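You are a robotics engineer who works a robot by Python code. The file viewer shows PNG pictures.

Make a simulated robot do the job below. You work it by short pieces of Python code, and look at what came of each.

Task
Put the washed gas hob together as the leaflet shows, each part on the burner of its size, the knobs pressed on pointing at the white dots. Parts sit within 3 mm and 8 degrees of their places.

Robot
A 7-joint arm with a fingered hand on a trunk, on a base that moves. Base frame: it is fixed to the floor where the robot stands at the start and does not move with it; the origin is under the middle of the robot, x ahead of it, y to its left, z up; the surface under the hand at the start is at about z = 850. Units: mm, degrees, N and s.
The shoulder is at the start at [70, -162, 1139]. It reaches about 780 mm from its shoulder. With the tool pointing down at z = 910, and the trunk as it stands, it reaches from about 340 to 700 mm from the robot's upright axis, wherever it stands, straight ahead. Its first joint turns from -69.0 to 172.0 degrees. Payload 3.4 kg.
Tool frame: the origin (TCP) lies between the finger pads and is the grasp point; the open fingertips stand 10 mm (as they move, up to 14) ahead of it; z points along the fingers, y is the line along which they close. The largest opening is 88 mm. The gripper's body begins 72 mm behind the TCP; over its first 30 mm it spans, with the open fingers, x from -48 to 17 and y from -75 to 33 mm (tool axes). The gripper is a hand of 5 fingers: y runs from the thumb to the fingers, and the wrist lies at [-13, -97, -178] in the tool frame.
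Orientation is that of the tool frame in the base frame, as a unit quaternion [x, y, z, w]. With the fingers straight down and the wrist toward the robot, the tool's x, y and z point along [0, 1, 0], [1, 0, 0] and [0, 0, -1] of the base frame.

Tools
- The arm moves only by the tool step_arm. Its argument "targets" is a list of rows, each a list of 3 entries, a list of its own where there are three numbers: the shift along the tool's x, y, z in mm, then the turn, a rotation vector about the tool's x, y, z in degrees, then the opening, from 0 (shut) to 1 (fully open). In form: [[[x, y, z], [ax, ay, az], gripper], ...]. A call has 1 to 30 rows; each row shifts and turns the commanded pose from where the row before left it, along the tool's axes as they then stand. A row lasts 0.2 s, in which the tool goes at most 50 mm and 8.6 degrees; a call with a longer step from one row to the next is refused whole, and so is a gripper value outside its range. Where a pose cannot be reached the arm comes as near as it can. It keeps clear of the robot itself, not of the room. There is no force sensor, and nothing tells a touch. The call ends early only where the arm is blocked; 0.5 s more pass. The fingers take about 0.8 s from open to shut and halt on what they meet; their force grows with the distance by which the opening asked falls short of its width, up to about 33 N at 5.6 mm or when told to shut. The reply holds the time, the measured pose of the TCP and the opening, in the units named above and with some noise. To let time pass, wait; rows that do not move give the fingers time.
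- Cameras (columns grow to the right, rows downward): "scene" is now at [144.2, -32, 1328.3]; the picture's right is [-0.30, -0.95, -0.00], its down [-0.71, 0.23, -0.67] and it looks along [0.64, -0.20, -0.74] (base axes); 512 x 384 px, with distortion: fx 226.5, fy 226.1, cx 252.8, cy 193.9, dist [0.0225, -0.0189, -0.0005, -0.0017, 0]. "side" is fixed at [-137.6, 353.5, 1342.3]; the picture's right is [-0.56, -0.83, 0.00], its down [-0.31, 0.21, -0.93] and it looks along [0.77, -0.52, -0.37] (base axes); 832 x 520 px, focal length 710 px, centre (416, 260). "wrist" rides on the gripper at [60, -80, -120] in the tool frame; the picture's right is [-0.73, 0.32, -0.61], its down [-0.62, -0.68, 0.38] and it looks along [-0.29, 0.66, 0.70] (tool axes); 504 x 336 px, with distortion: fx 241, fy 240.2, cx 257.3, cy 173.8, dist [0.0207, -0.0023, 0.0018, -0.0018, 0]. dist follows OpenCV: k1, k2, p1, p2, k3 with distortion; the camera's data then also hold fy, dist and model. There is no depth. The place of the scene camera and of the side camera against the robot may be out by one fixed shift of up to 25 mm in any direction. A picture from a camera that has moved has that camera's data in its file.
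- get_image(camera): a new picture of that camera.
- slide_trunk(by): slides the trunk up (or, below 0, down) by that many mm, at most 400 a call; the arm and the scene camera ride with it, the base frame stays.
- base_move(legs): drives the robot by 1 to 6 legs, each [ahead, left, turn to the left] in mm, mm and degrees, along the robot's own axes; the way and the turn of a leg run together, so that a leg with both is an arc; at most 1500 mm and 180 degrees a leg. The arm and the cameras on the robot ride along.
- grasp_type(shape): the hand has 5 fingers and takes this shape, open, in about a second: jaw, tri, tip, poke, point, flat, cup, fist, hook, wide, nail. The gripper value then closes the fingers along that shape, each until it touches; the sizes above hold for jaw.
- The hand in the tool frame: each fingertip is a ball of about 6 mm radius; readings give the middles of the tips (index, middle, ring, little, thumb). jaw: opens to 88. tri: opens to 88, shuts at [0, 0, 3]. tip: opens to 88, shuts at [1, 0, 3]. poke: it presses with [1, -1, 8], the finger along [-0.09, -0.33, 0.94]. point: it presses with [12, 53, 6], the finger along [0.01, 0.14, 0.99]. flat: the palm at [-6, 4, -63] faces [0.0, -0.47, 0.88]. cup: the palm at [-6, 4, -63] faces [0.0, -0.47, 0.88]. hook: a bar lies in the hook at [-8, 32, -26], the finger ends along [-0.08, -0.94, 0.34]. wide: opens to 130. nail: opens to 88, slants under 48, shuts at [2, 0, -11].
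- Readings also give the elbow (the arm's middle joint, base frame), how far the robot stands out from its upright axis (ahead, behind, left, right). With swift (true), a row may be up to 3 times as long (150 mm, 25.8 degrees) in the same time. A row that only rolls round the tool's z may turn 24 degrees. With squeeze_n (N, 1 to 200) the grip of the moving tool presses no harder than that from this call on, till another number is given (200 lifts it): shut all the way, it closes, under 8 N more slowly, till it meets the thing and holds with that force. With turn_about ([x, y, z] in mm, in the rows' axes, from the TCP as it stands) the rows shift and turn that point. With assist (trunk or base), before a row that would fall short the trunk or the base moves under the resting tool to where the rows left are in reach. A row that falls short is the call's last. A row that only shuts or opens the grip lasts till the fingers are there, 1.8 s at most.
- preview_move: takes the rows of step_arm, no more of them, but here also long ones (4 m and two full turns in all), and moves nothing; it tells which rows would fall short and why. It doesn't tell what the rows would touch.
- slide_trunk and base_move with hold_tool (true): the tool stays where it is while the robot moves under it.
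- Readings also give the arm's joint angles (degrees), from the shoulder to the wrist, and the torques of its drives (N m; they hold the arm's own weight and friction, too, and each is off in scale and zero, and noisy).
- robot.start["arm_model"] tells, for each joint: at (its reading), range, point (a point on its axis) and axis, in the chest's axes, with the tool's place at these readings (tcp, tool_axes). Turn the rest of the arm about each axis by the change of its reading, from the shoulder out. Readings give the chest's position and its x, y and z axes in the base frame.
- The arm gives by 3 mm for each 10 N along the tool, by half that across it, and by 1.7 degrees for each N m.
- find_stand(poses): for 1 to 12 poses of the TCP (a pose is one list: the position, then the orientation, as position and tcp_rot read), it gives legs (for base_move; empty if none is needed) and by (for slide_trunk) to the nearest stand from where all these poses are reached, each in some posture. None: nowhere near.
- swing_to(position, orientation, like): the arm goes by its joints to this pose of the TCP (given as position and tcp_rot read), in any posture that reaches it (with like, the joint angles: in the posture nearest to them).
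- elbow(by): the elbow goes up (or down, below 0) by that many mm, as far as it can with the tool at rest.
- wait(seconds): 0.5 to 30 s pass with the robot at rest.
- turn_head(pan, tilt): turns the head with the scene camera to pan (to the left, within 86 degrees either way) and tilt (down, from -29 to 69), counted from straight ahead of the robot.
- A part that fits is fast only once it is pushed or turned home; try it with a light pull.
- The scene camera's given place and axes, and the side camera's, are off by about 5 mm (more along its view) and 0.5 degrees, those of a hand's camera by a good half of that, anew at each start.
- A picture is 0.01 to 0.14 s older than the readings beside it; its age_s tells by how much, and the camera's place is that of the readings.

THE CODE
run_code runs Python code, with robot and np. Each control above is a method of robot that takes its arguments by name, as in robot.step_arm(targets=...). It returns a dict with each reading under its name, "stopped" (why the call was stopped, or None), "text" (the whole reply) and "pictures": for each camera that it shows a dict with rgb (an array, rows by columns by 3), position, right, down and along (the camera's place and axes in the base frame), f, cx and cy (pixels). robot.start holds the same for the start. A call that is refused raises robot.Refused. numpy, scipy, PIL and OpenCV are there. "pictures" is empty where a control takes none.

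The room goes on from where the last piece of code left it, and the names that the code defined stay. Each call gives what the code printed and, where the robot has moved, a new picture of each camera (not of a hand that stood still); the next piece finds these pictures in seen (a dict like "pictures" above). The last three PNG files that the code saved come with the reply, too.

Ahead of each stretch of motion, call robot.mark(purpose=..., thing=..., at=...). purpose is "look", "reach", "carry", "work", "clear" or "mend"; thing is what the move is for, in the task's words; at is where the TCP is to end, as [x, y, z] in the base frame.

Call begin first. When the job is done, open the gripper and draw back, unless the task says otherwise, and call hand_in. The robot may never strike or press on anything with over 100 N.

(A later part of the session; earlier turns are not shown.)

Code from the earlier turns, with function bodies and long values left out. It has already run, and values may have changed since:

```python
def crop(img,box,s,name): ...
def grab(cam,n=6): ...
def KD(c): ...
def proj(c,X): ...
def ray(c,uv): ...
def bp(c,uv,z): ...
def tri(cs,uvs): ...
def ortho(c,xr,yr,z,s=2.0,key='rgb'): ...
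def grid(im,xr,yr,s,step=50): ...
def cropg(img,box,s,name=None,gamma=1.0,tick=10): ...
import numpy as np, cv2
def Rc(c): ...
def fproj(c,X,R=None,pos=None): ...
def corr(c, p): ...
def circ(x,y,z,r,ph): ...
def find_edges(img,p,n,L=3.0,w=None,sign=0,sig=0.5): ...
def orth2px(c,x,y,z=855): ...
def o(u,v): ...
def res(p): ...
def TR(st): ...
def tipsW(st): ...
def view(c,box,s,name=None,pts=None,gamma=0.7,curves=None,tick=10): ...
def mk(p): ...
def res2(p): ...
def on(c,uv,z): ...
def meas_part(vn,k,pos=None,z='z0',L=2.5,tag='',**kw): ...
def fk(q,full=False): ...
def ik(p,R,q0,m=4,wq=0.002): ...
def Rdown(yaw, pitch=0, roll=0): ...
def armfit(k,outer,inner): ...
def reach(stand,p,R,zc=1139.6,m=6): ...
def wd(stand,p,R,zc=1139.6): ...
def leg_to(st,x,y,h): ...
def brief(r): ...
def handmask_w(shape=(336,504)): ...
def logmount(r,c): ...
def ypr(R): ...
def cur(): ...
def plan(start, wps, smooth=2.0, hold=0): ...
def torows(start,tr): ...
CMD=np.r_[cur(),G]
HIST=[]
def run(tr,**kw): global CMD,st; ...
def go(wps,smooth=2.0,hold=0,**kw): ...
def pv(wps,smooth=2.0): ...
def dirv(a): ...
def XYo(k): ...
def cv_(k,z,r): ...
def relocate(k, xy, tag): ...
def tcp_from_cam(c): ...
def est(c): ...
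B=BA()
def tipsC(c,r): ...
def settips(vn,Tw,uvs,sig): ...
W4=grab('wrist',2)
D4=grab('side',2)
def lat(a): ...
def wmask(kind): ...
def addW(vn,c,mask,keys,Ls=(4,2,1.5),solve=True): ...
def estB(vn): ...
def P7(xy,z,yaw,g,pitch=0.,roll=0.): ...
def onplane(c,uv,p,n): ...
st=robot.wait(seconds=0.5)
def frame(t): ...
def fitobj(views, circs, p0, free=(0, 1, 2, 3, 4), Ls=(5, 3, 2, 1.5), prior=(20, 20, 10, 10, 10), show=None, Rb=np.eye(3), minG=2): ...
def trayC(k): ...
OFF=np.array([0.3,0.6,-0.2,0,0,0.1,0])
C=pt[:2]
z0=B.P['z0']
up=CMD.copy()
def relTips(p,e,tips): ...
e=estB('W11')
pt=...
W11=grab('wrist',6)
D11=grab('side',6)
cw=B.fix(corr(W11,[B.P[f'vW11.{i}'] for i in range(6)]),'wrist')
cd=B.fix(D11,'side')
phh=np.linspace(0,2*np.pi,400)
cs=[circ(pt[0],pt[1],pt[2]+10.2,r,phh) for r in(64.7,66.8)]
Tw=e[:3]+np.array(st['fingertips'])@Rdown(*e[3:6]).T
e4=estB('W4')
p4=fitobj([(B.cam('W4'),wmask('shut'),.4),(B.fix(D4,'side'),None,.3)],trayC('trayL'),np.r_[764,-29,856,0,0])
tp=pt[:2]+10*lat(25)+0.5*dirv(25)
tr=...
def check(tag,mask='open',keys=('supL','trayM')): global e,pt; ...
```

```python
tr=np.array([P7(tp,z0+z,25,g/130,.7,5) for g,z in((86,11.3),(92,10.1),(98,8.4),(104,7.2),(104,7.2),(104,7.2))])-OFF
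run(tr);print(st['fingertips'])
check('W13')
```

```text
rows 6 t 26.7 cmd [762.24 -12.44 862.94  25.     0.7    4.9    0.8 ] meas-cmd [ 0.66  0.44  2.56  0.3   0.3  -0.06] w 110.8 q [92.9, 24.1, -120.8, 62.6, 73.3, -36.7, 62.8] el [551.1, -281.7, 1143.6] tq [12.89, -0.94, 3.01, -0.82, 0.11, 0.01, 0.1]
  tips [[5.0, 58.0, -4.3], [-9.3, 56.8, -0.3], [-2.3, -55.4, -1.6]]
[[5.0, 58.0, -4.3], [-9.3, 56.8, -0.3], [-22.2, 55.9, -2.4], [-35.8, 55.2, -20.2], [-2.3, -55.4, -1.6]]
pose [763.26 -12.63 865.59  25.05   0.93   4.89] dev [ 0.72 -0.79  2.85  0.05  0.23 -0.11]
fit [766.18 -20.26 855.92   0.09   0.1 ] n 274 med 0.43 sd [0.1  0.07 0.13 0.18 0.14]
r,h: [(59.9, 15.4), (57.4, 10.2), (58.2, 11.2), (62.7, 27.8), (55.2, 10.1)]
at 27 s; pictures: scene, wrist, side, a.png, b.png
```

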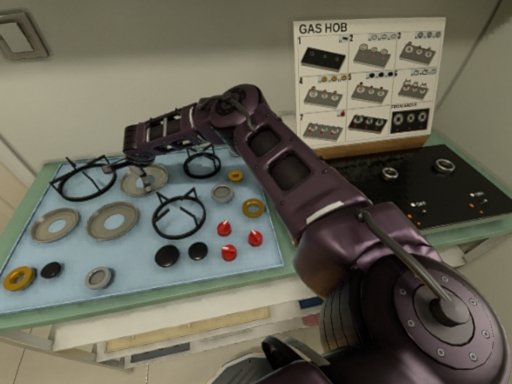

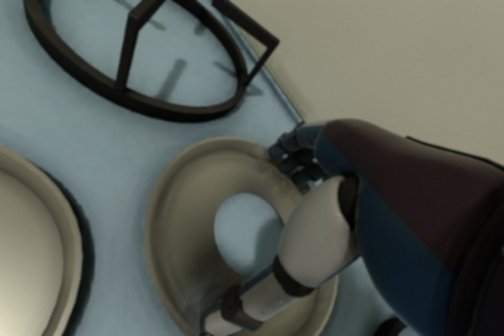

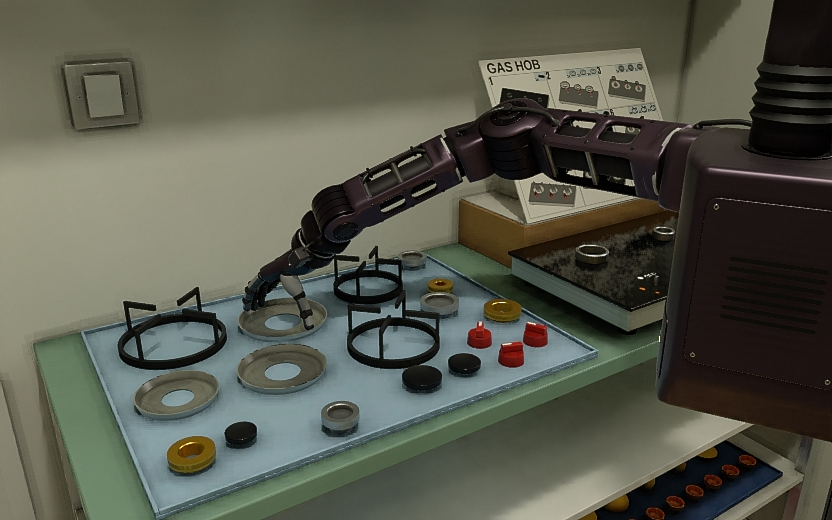

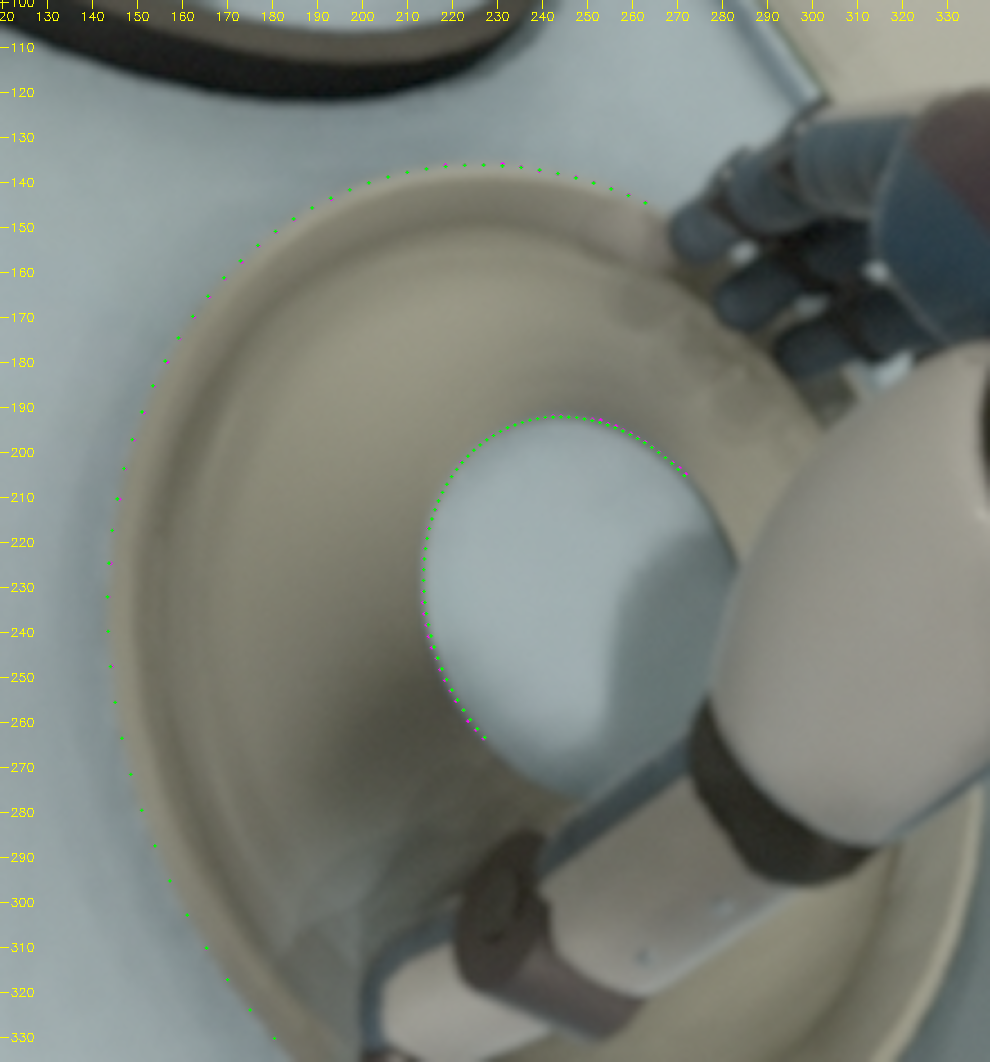

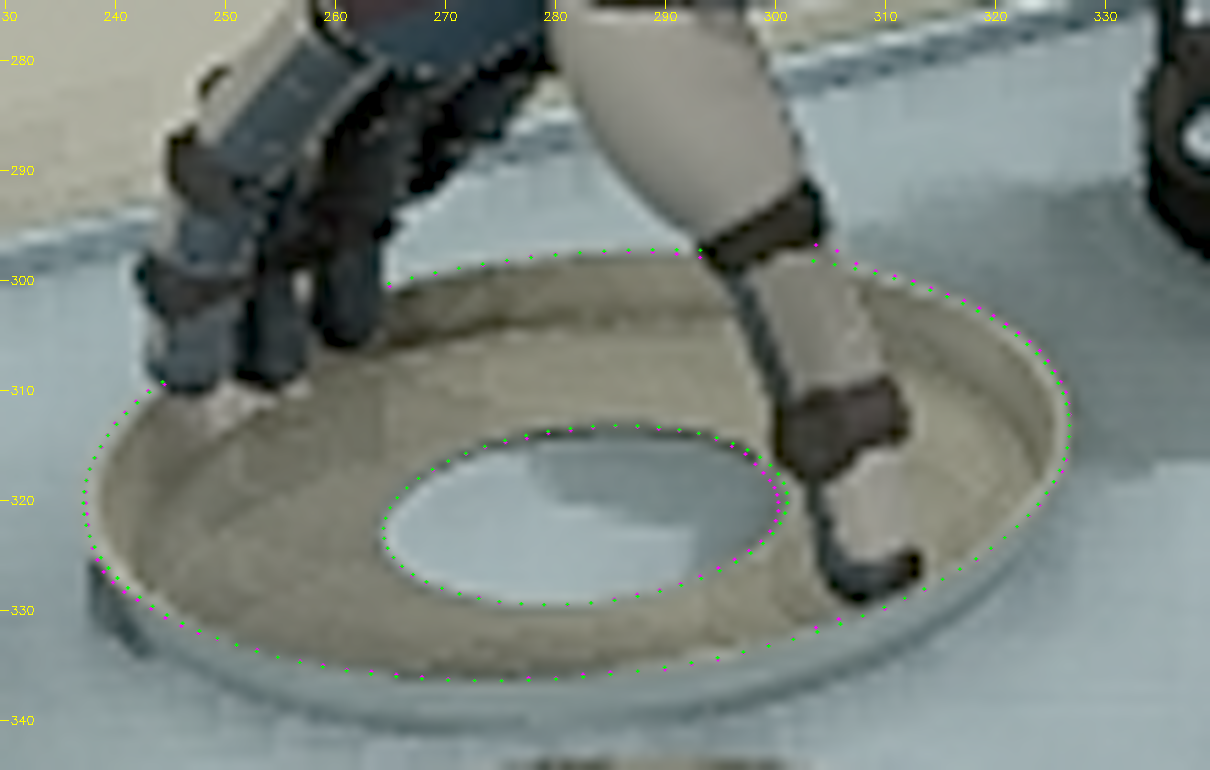

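```python
a=CMD.copy();a[2]+=17
go([(a,5)],smooth=1.0,hold=1);print(st['fingertips'])
check('W14')
```

```text
rows 6 t 28.3 cmd [762.24 -12.44 879.94  25.     0.7    4.9    0.8 ] meas-cmd [-0.74  0.84  0.06  0.13  0.02  0.17] w 104.5 q [94.6, 24.7, -119.9, 64.0, 74.3, -38.6, 62.0] el [552.9, -285.4, 1150.7] tq [14.78, -1.36, 3.76, -1.46, -0.14, 0.23, 0.03]
  tips [[5.3, 57.2, -1.7], [-9.2, 58.2, -1.7], [-0.5, -58.8, -2.8]]
[[5.3, 57.2, -1.7], [-9.2, 58.2, -1.7], [-23.3, 60.0, -4.1], [-35.8, 55.2, -20.2], [-0.5, -58.8, -2.8]]
pose [762.32 -11.22 880.65  25.08   0.71   5.01] dev [-0.22  0.62  0.92  0.08  0.01  0.01]
fit [762.74 -18.01 855.92   0.1    0.09] n 291 med 0.4 sd [0.1  0.08 0.13 0.17 0.12]
r,h: [(60.7, 27.6), (60.7, 26.4), (64.8, 27.6), (65.3, 42.5), (56.6, 26.7)]
at 28 s; pictures: scene, wrist, side, a.png, b.png
```

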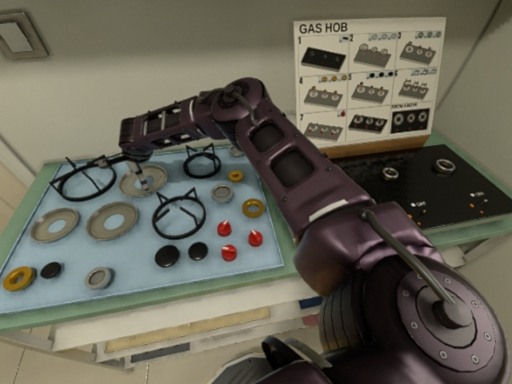

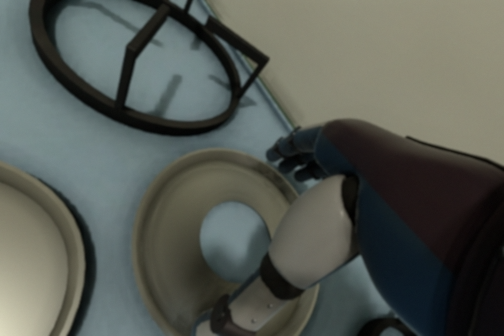

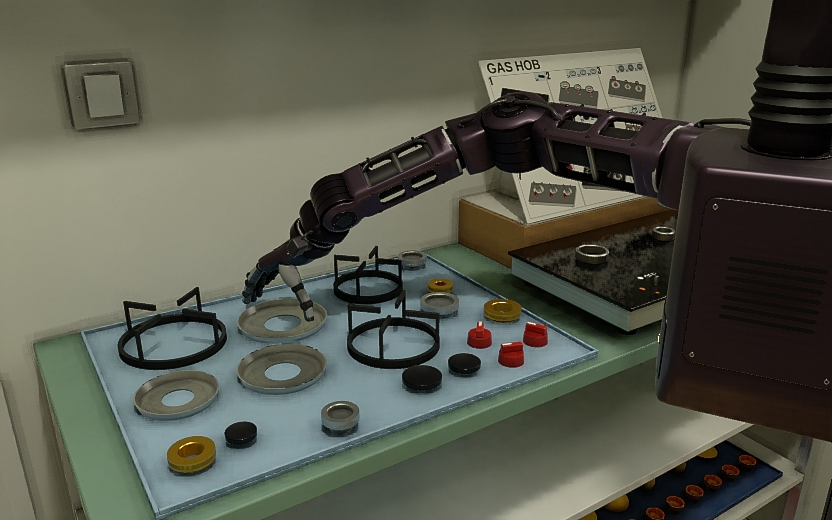

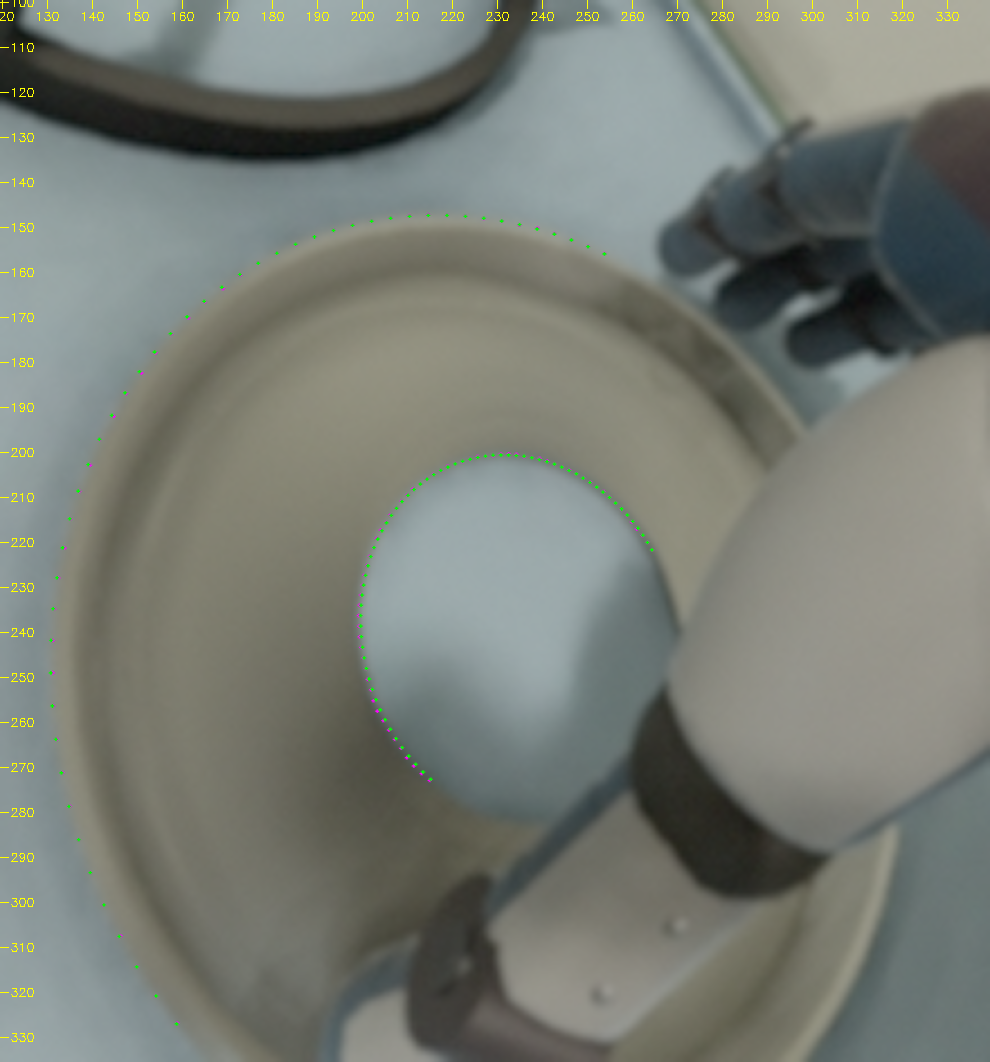

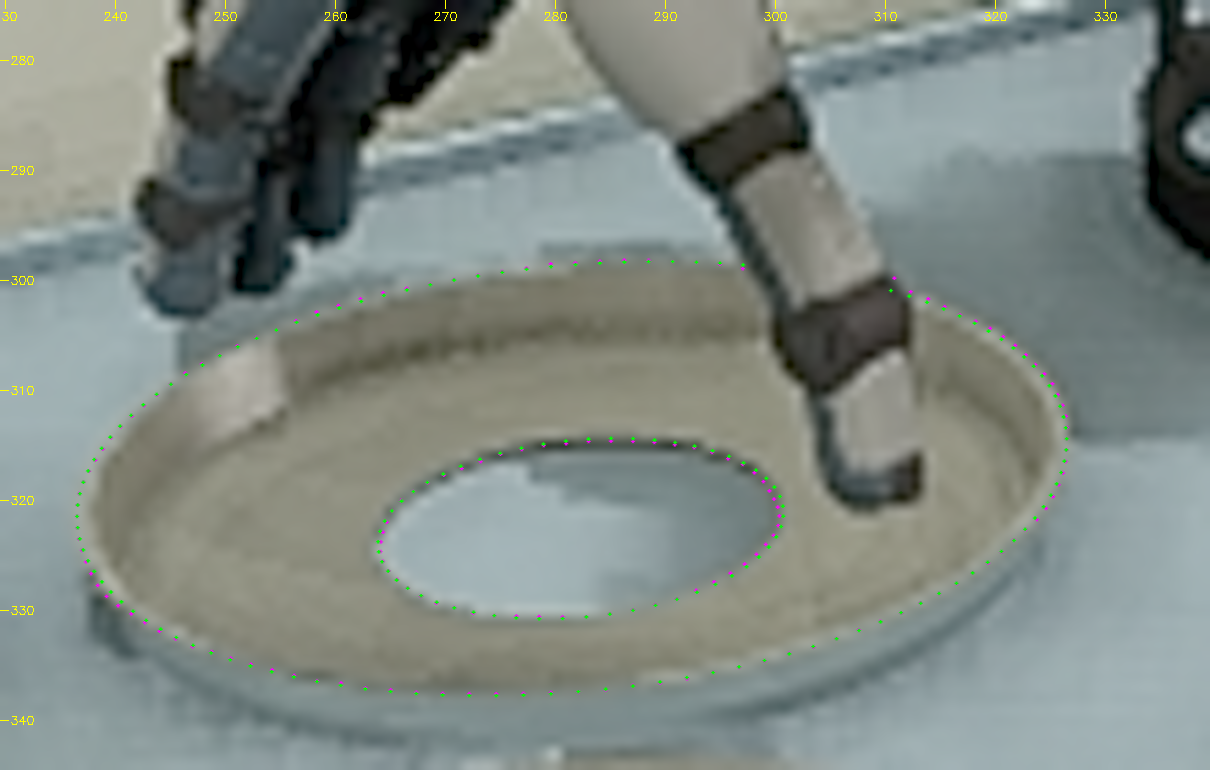

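```python
relocate('trayL',pt[:2],'old5');B.pr['trayL.x']=(pt[0],.3);B.pr['trayL.y']=(pt[1],.3)
OFF=np.array([0.3,0.6,0.5,0,0,0.1,0])
C=XYo('trayM');tp=C+4*lat(40);print(C)
robot.mark(purpose='reach',thing='medium drip tray',at=[float(tp[0]),float(tp[1]),858])
go([(P7((742,-5),918,27,.9,0,4),30),(P7(tp+[14,-5],918,38,1,0,3),35),(P7(tp,z0+24,40,1,0,3)-OFF,20)],smooth=1.5)
print(st['fingertips'])
NV=[15]
def look(k,p0,mask,keys,circs=None,wbox=(100,80,340,336),side=True,free=(0,1,2,3,4),n=2,Ls=(5,3,2,1.5),prior=(20,20,10,10,10)):
    global e,Wl,Dl,cw,cd
    tag='W%d'%NV[0];NV[0]+=1
    Wl=grab('wrist',n);addW(tag,Wl,mask,keys);e=estB(tag);cw=B.cam(tag);logmount(st,Wl)
    print(tag,'pose',e,'dev',e-CMD[:6],'raw dev',est(Wl)-CMD[:6])
    if k is None:return
    vs=[(cw,B.V[tag]['mask'],.4)];sh=[(wbox,4,'a.png')]
    if side:
        Dl=grab('side',2);cd=B.fix(Dl,'side');u=fproj(cd,np.array(p0[:3]))[0].astype(int)
        vs.append((cd,None,.3));sh.append(((max(u[0]-60,0),max(u[1]-50,0),u[0]+60,u[1]+35),9,'b.png'))
    p=fitobj(vs,circs or trayC(k),p0,free=free,show=sh,Ls=Ls,prior=prior)
    Rt=Rdown(*e[3:6]);print('part in tool',Rt.T@(p[:3]-e[:3]));relTips(p,e,st['fingertips'])
    return p
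pt=look('trayM',np.r_[C,z0,0,0],'wide',['supL','trayS','trayM'],wbox=(60,60,340,336))
```

```text
[631.98  41.11]
rows 9 t 30.4 cmd [629.1   43.58 879.04  40.     0.     2.9    1.  ] meas-cmd [-0.3   0.92  2.36  0.05 -0.02  0.13] w 129.7 q [98.9, 21.7, -120.7, 88.4, 59.6, -43.9, 78.2] el [546.0, -269.3, 1173.8] tq [13.65, -1.39, 4.48, -1.21, -0.21, 0.04, 0.11]
  tips [[5.2, 69.8, -12.2], [-8.9, 71.4, -10.4], [-0.2, -71.5, -13.3]]
[[5.2, 69.8, -12.2], [-8.9, 71.4, -10.4], [-23.0, 71.5, -13.7], [-39.8, 66.2, -31.1], [-0.2, -71.5, -13.3]]
W15 pose [630.42  43.64 880.52  39.95   0.11   3.11] dev [ 1.32  0.06  1.48 -0.05  0.11  0.21] raw dev [ 0.66 -0.77  0.53 -0.09  0.06  0.25]
fit [631.75  40.9  856.02   0.14   0.02] n 334 med 0.58 sd [0.1  0.08 0.13 0.19 0.13]
part in tool [-4.27 -0.79 24.3 ]
r,h: [(71.0, 37.0), (72.5, 34.5), (75.2, 37.0), (77.2, 53.5), (70.8, 37.7)]
at 30 s; pictures: scene, wrist, side, a.png, b.png
```

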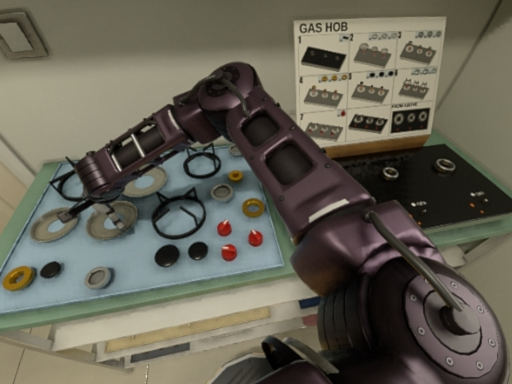

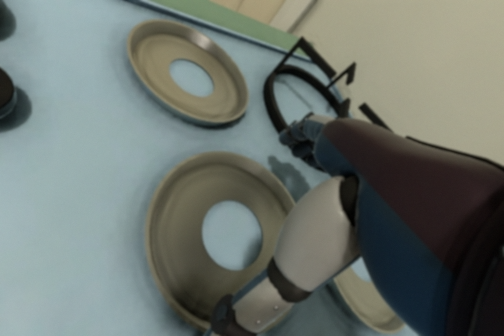

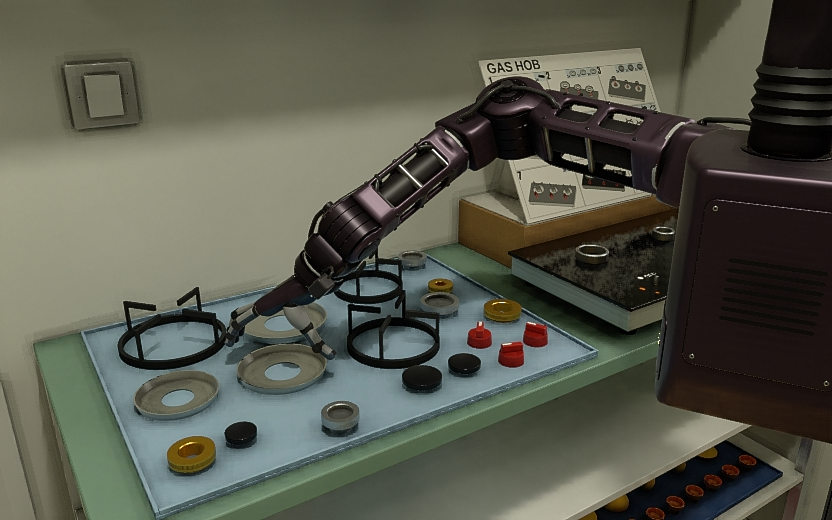

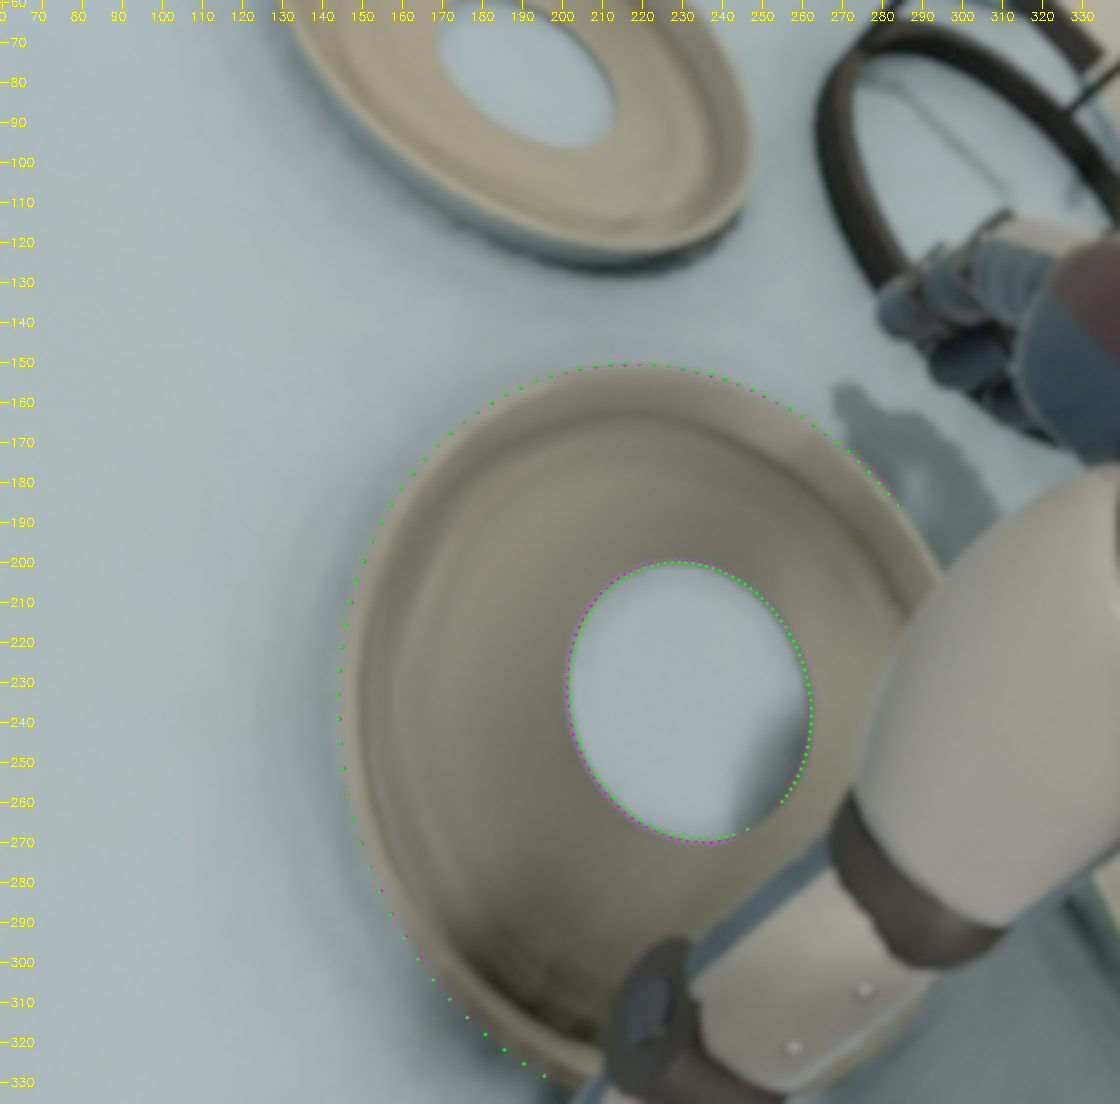

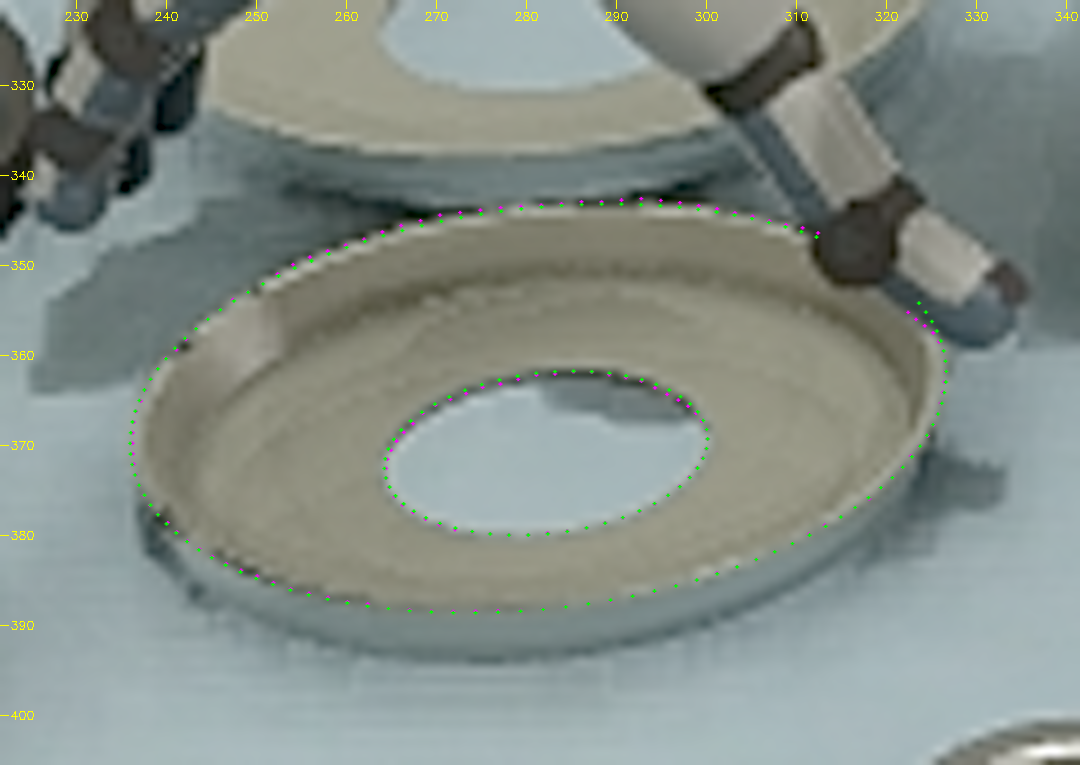

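```python
OFF=np.r_[e-CMD[:6],0];OFF[3:]=0;OFF[2]=1.0
tp=pt[:2]+4*lat(40)+0.0*dirv(40)
t1=plan(CMD,[(P7(tp,z0+2.0,40,1,0,3)-OFF,10)],1.2)
t2=np.array([P7(tp,z0+2.0,40,0,0,3)]*2)-OFF
run(np.r_[t1,t2],squeeze_n=12);print(st['fingertips'])
pt=look('trayM',pt,'wide',['supL','trayS'])
```

```text
rows 6 t 33.1 cmd [627.86  43.9  856.54  40.     0.     3.     0.  ] meas-cmd [ 1.04  1.6   3.26  0.07  0.9  -0.05] w 116.2 q [97.4, 20.6, -122.6, 87.6, 56.0, -42.2, 81.7] el [547.3, -262.3, 1157.9] tq [10.76, -0.55, 2.41, 0.39, 0.38, -0.19, 0.08]
  tips [[6.0, 62.8, -6.6], [-8.6, 60.2, 0.2], [0.1, -69.5, -11.4]]
[[6.0, 62.8, -6.6], [-8.6, 60.2, 0.2], [-23.6, 53.5, -0.9], [-36.5, 46.9, -16.1], [0.1, -69.5, -11.4]]
W16 pose [629.38  45.11 860.32  40.03   0.68   2.94] dev [ 1.51  1.2   3.78  0.03  0.68 -0.06] raw dev [ 1.62  1.84  3.93  0.01  0.72 -0.03]
fit [625.3   36.19 856.06   0.02   0.44] n 295 med 0.8 sd [0.11 0.09 0.13 0.2  0.17]
part in tool [-4.42 -8.9   3.93]
r,h: [(72.2, 12.3), (69.2, 4.7), (65.3, 5.0), (64.5, 19.5), (61.0, 14.5)]
at 33 s; pictures: scene, wrist, side, a.png, b.png
```

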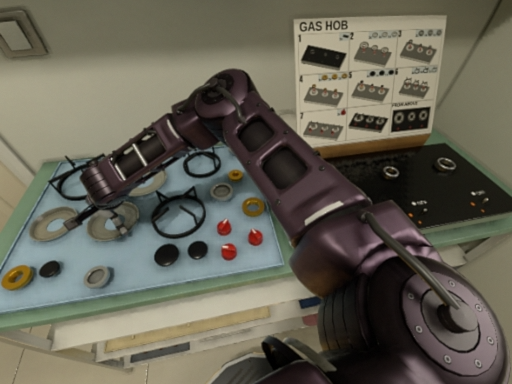

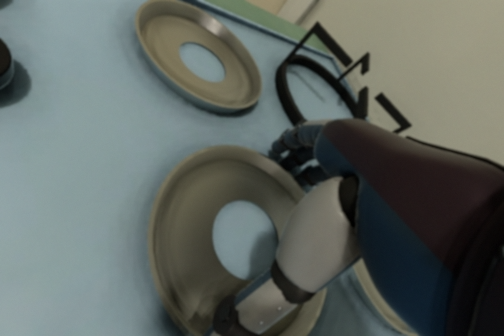

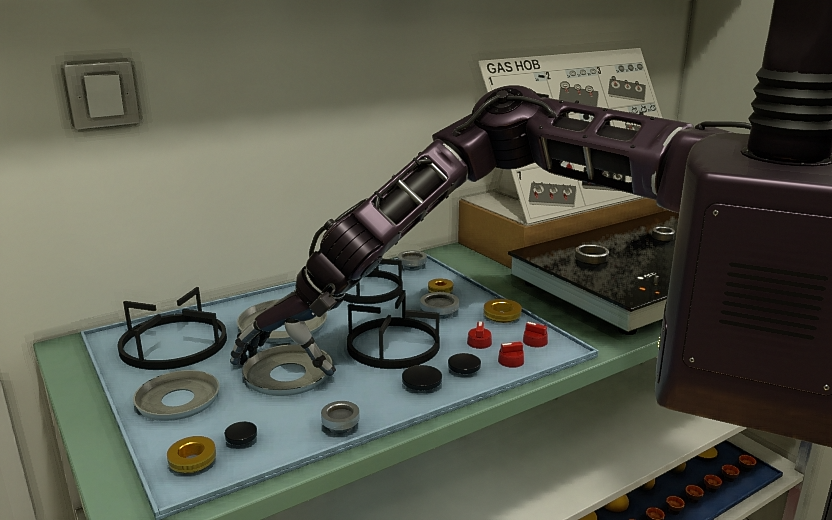

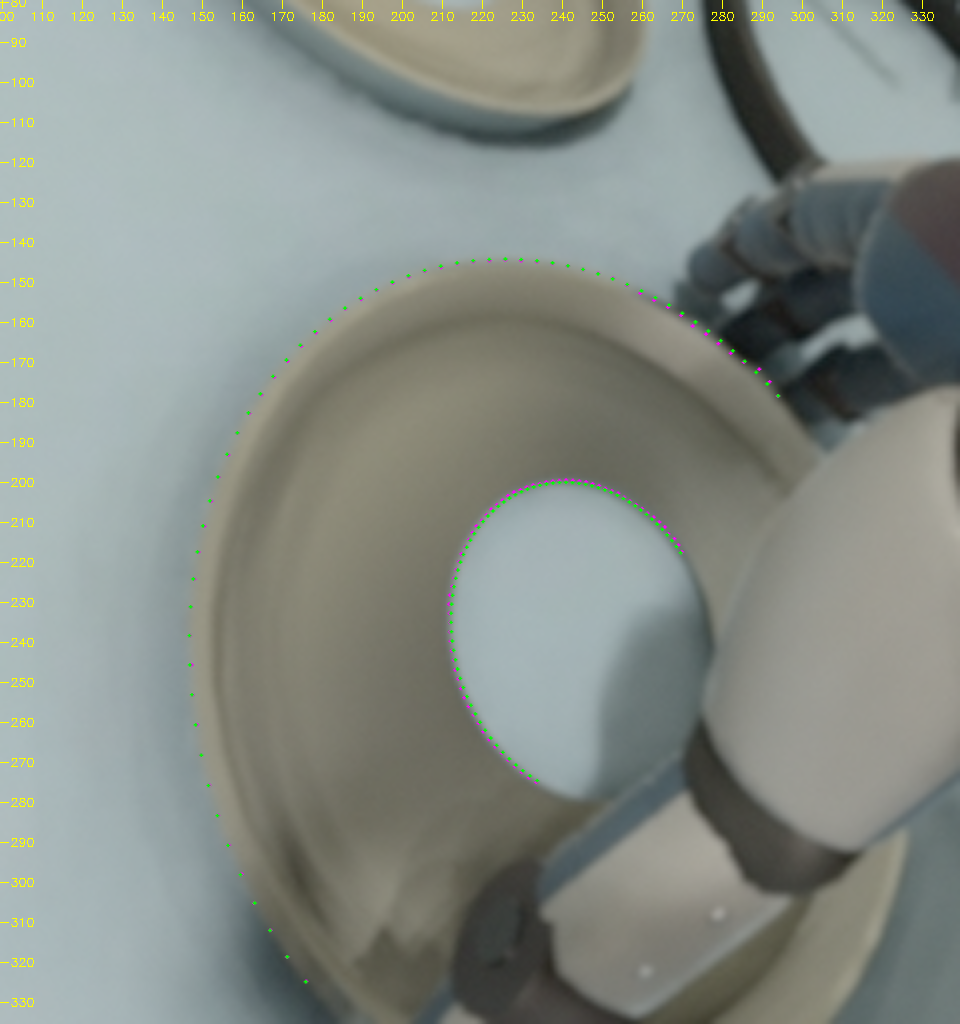

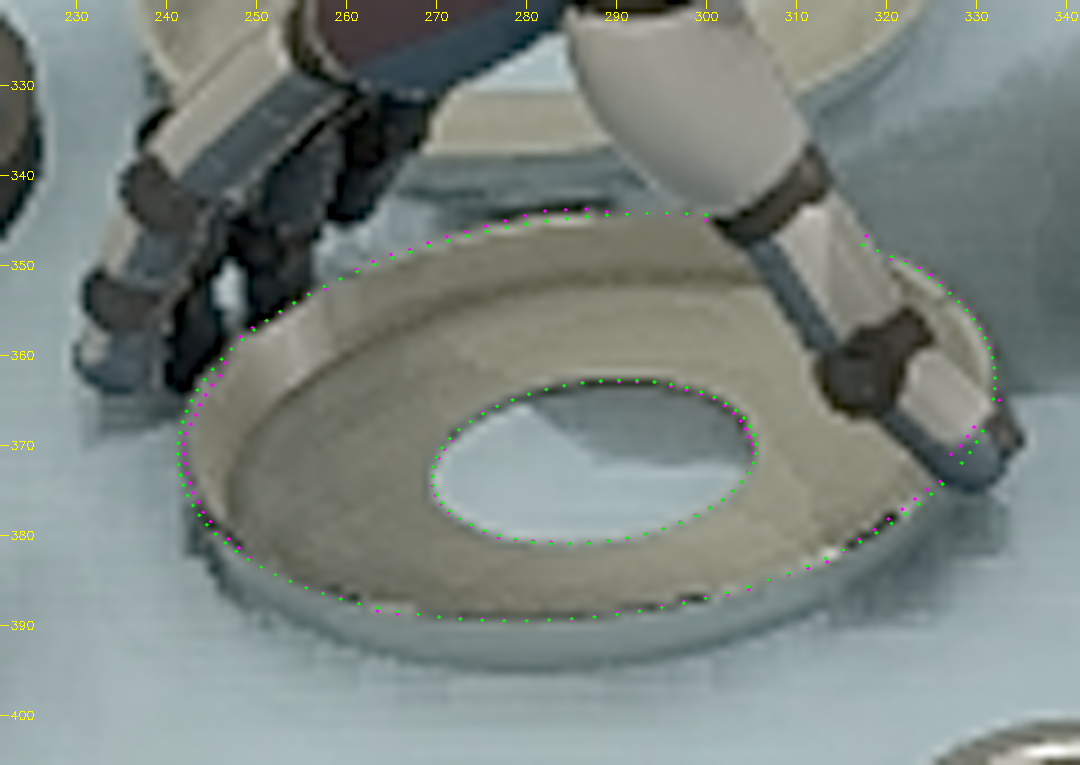

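```python
robot.mark(purpose='mend',thing='medium drip tray',at=[float(pt[0]),float(pt[1]),857])
def tipsTool(pitch,roll,v):return Rdown(0,pitch,roll)@np.array(v)
tp=pt[:2]+4*lat(40)-4.3*dirv(40)
a=CMD.copy();a[2]+=5;a[6]=1.0
run(np.array([a,a,P7(tp+5*dirv(40),z0+4,40,1,-2,2)-OFF,P7(tp,z0+1.2,40,1,-3.3,1)-OFF,P7(tp,z0+1.2,40,1,-3.3,1)-OFF]))
print(st['fingertips'])
relocate('trayM',pt[:2],'old1')
pt=look('trayM',pt,'wide',['supL','trayS'])
```

```text
rows 5 t 34.5 cmd [618.12  36.43 855.74  40.    -3.3    1.     1.  ] meas-cmd [ 0.48 -0.63  2.36 -0.24  0.04  0.01] w 129.9 q [98.5, 19.6, -123.3, 88.3, 61.6, -45.0, 78.2] el [547.2, -262.6, 1164.3] tq [14.36, -0.36, 4.1, -0.76, -0.18, 0.16, 0.03]
  tips [[5.6, 70.3, -13.0], [-8.3, 71.4, -11.2], [0.2, -71.7, -13.4]]
[[5.6, 70.3, -13.0], [-8.3, 71.4, -11.2], [-22.5, 70.8, -13.9], [-38.7, 65.5, -31.6], [0.2, -71.7, -13.4]]
W17 pose [618.98  36.65 856.6   39.82  -3.21   0.9 ] dev [ 0.86  0.21  0.86 -0.18  0.09 -0.1 ] raw dev [ 0.86  0.34  0.76 -0.18  0.1  -0.1 ]
fit [625.53  36.24 855.79   0.09   0.43] n 277 med 0.69 sd [0.13 0.09 0.14 0.19 0.17]
part in tool [-4.52  4.81  0.46]
r,h: [(66.9, 10.2), (67.2, 8.2), (69.1, 10.8), (71.2, 28.6), (75.8, 17.8)]
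at 34 s; pictures: scene, wrist, side, a.png, b.png
```

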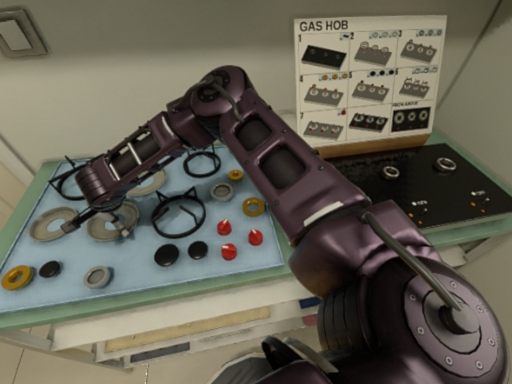

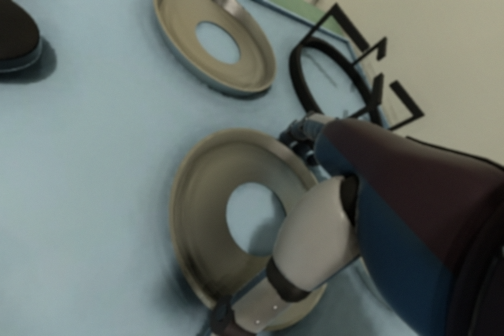

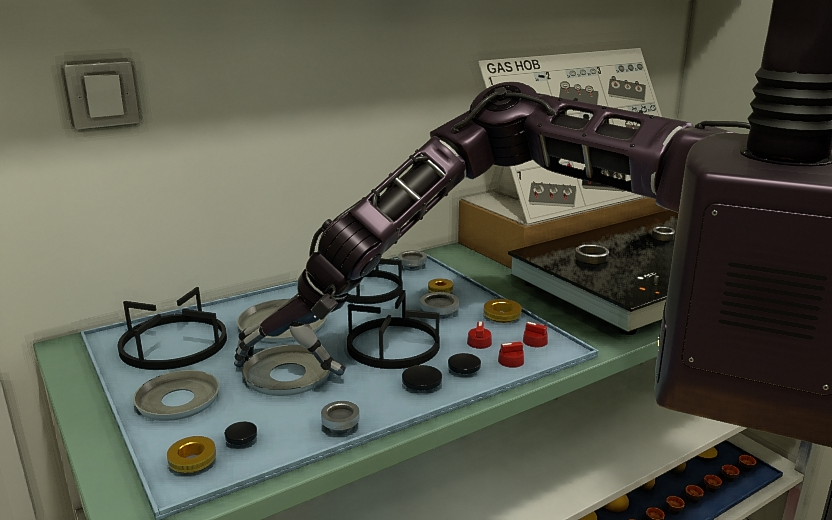

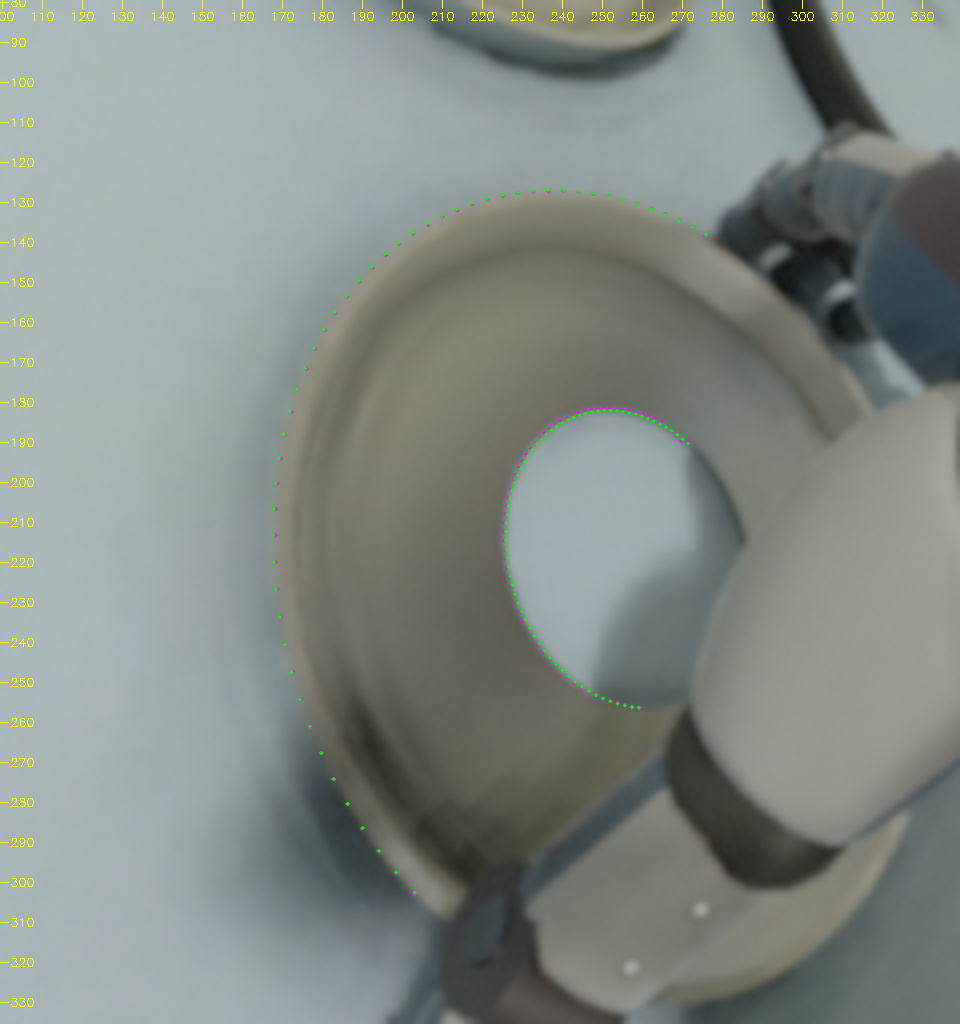

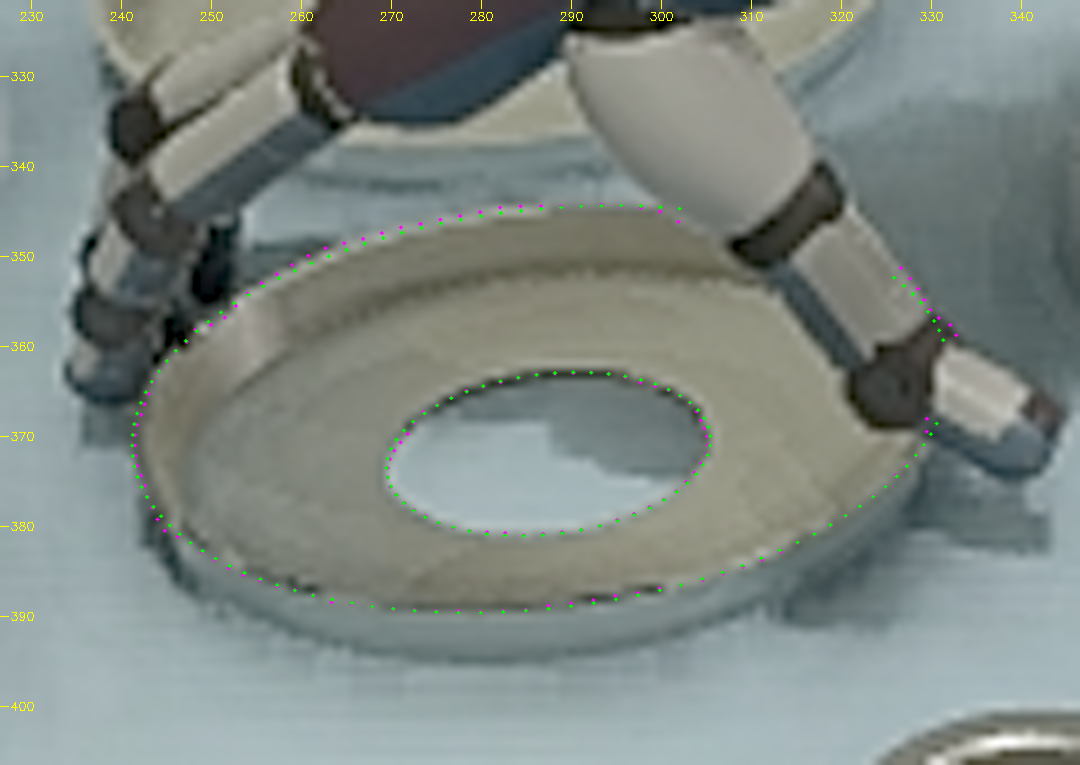

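```python
a=CMD.copy();a[:2]-=1.0*dirv(40);b=a.copy();b[6]=0
run(np.array([a,b,b]),squeeze_n=12);print(st['fingertips'])
pt=look('trayM',pt,'wide',['supL','trayS'])
```

```text
rows 3 t 36.3 cmd [617.35  35.79 855.74  40.    -3.3    1.     0.  ] meas-cmd [ 0.55  2.31  4.16 -0.23  0.96 -0.07] w 118.7 q [98.7, 19.8, -123.1, 89.0, 60.1, -45.2, 79.5] el [547.1, -259.9, 1163.7] tq [10.37, -0.5, 1.99, 0.82, 0.59, -0.21, 0.09]
  tips [[5.2, 70.4, -12.3], [-9.1, 63.7, -2.4], [0.3, -65.4, -8.1]]
[[5.2, 70.4, -12.3], [-9.1, 63.7, -2.4], [-23.3, 61.2, -5.9], [-36.9, 43.8, -13.5], [0.3, -65.4, -8.1]]
W18 pose [618.38  37.77 859.34  39.85  -2.4    0.91] dev [ 1.03  1.98  3.6  -0.15  0.9  -0.09] raw dev [ 0.81  2.03  3.46 -0.18  0.9  -0.07]
fit [621.28  32.68 855.92   0.02   0.43] n 289 med 0.81 sd [0.12 0.1  0.15 0.22 0.16]
part in tool [-5.82 -0.9   3.36]
r,h: [(72.6, 13.2), (64.9, 3.4), (64.8, 6.8), (55.0, 14.9), (64.3, 13.9)]
at 37 s; pictures: scene, wrist, side, a.png, b.png
```

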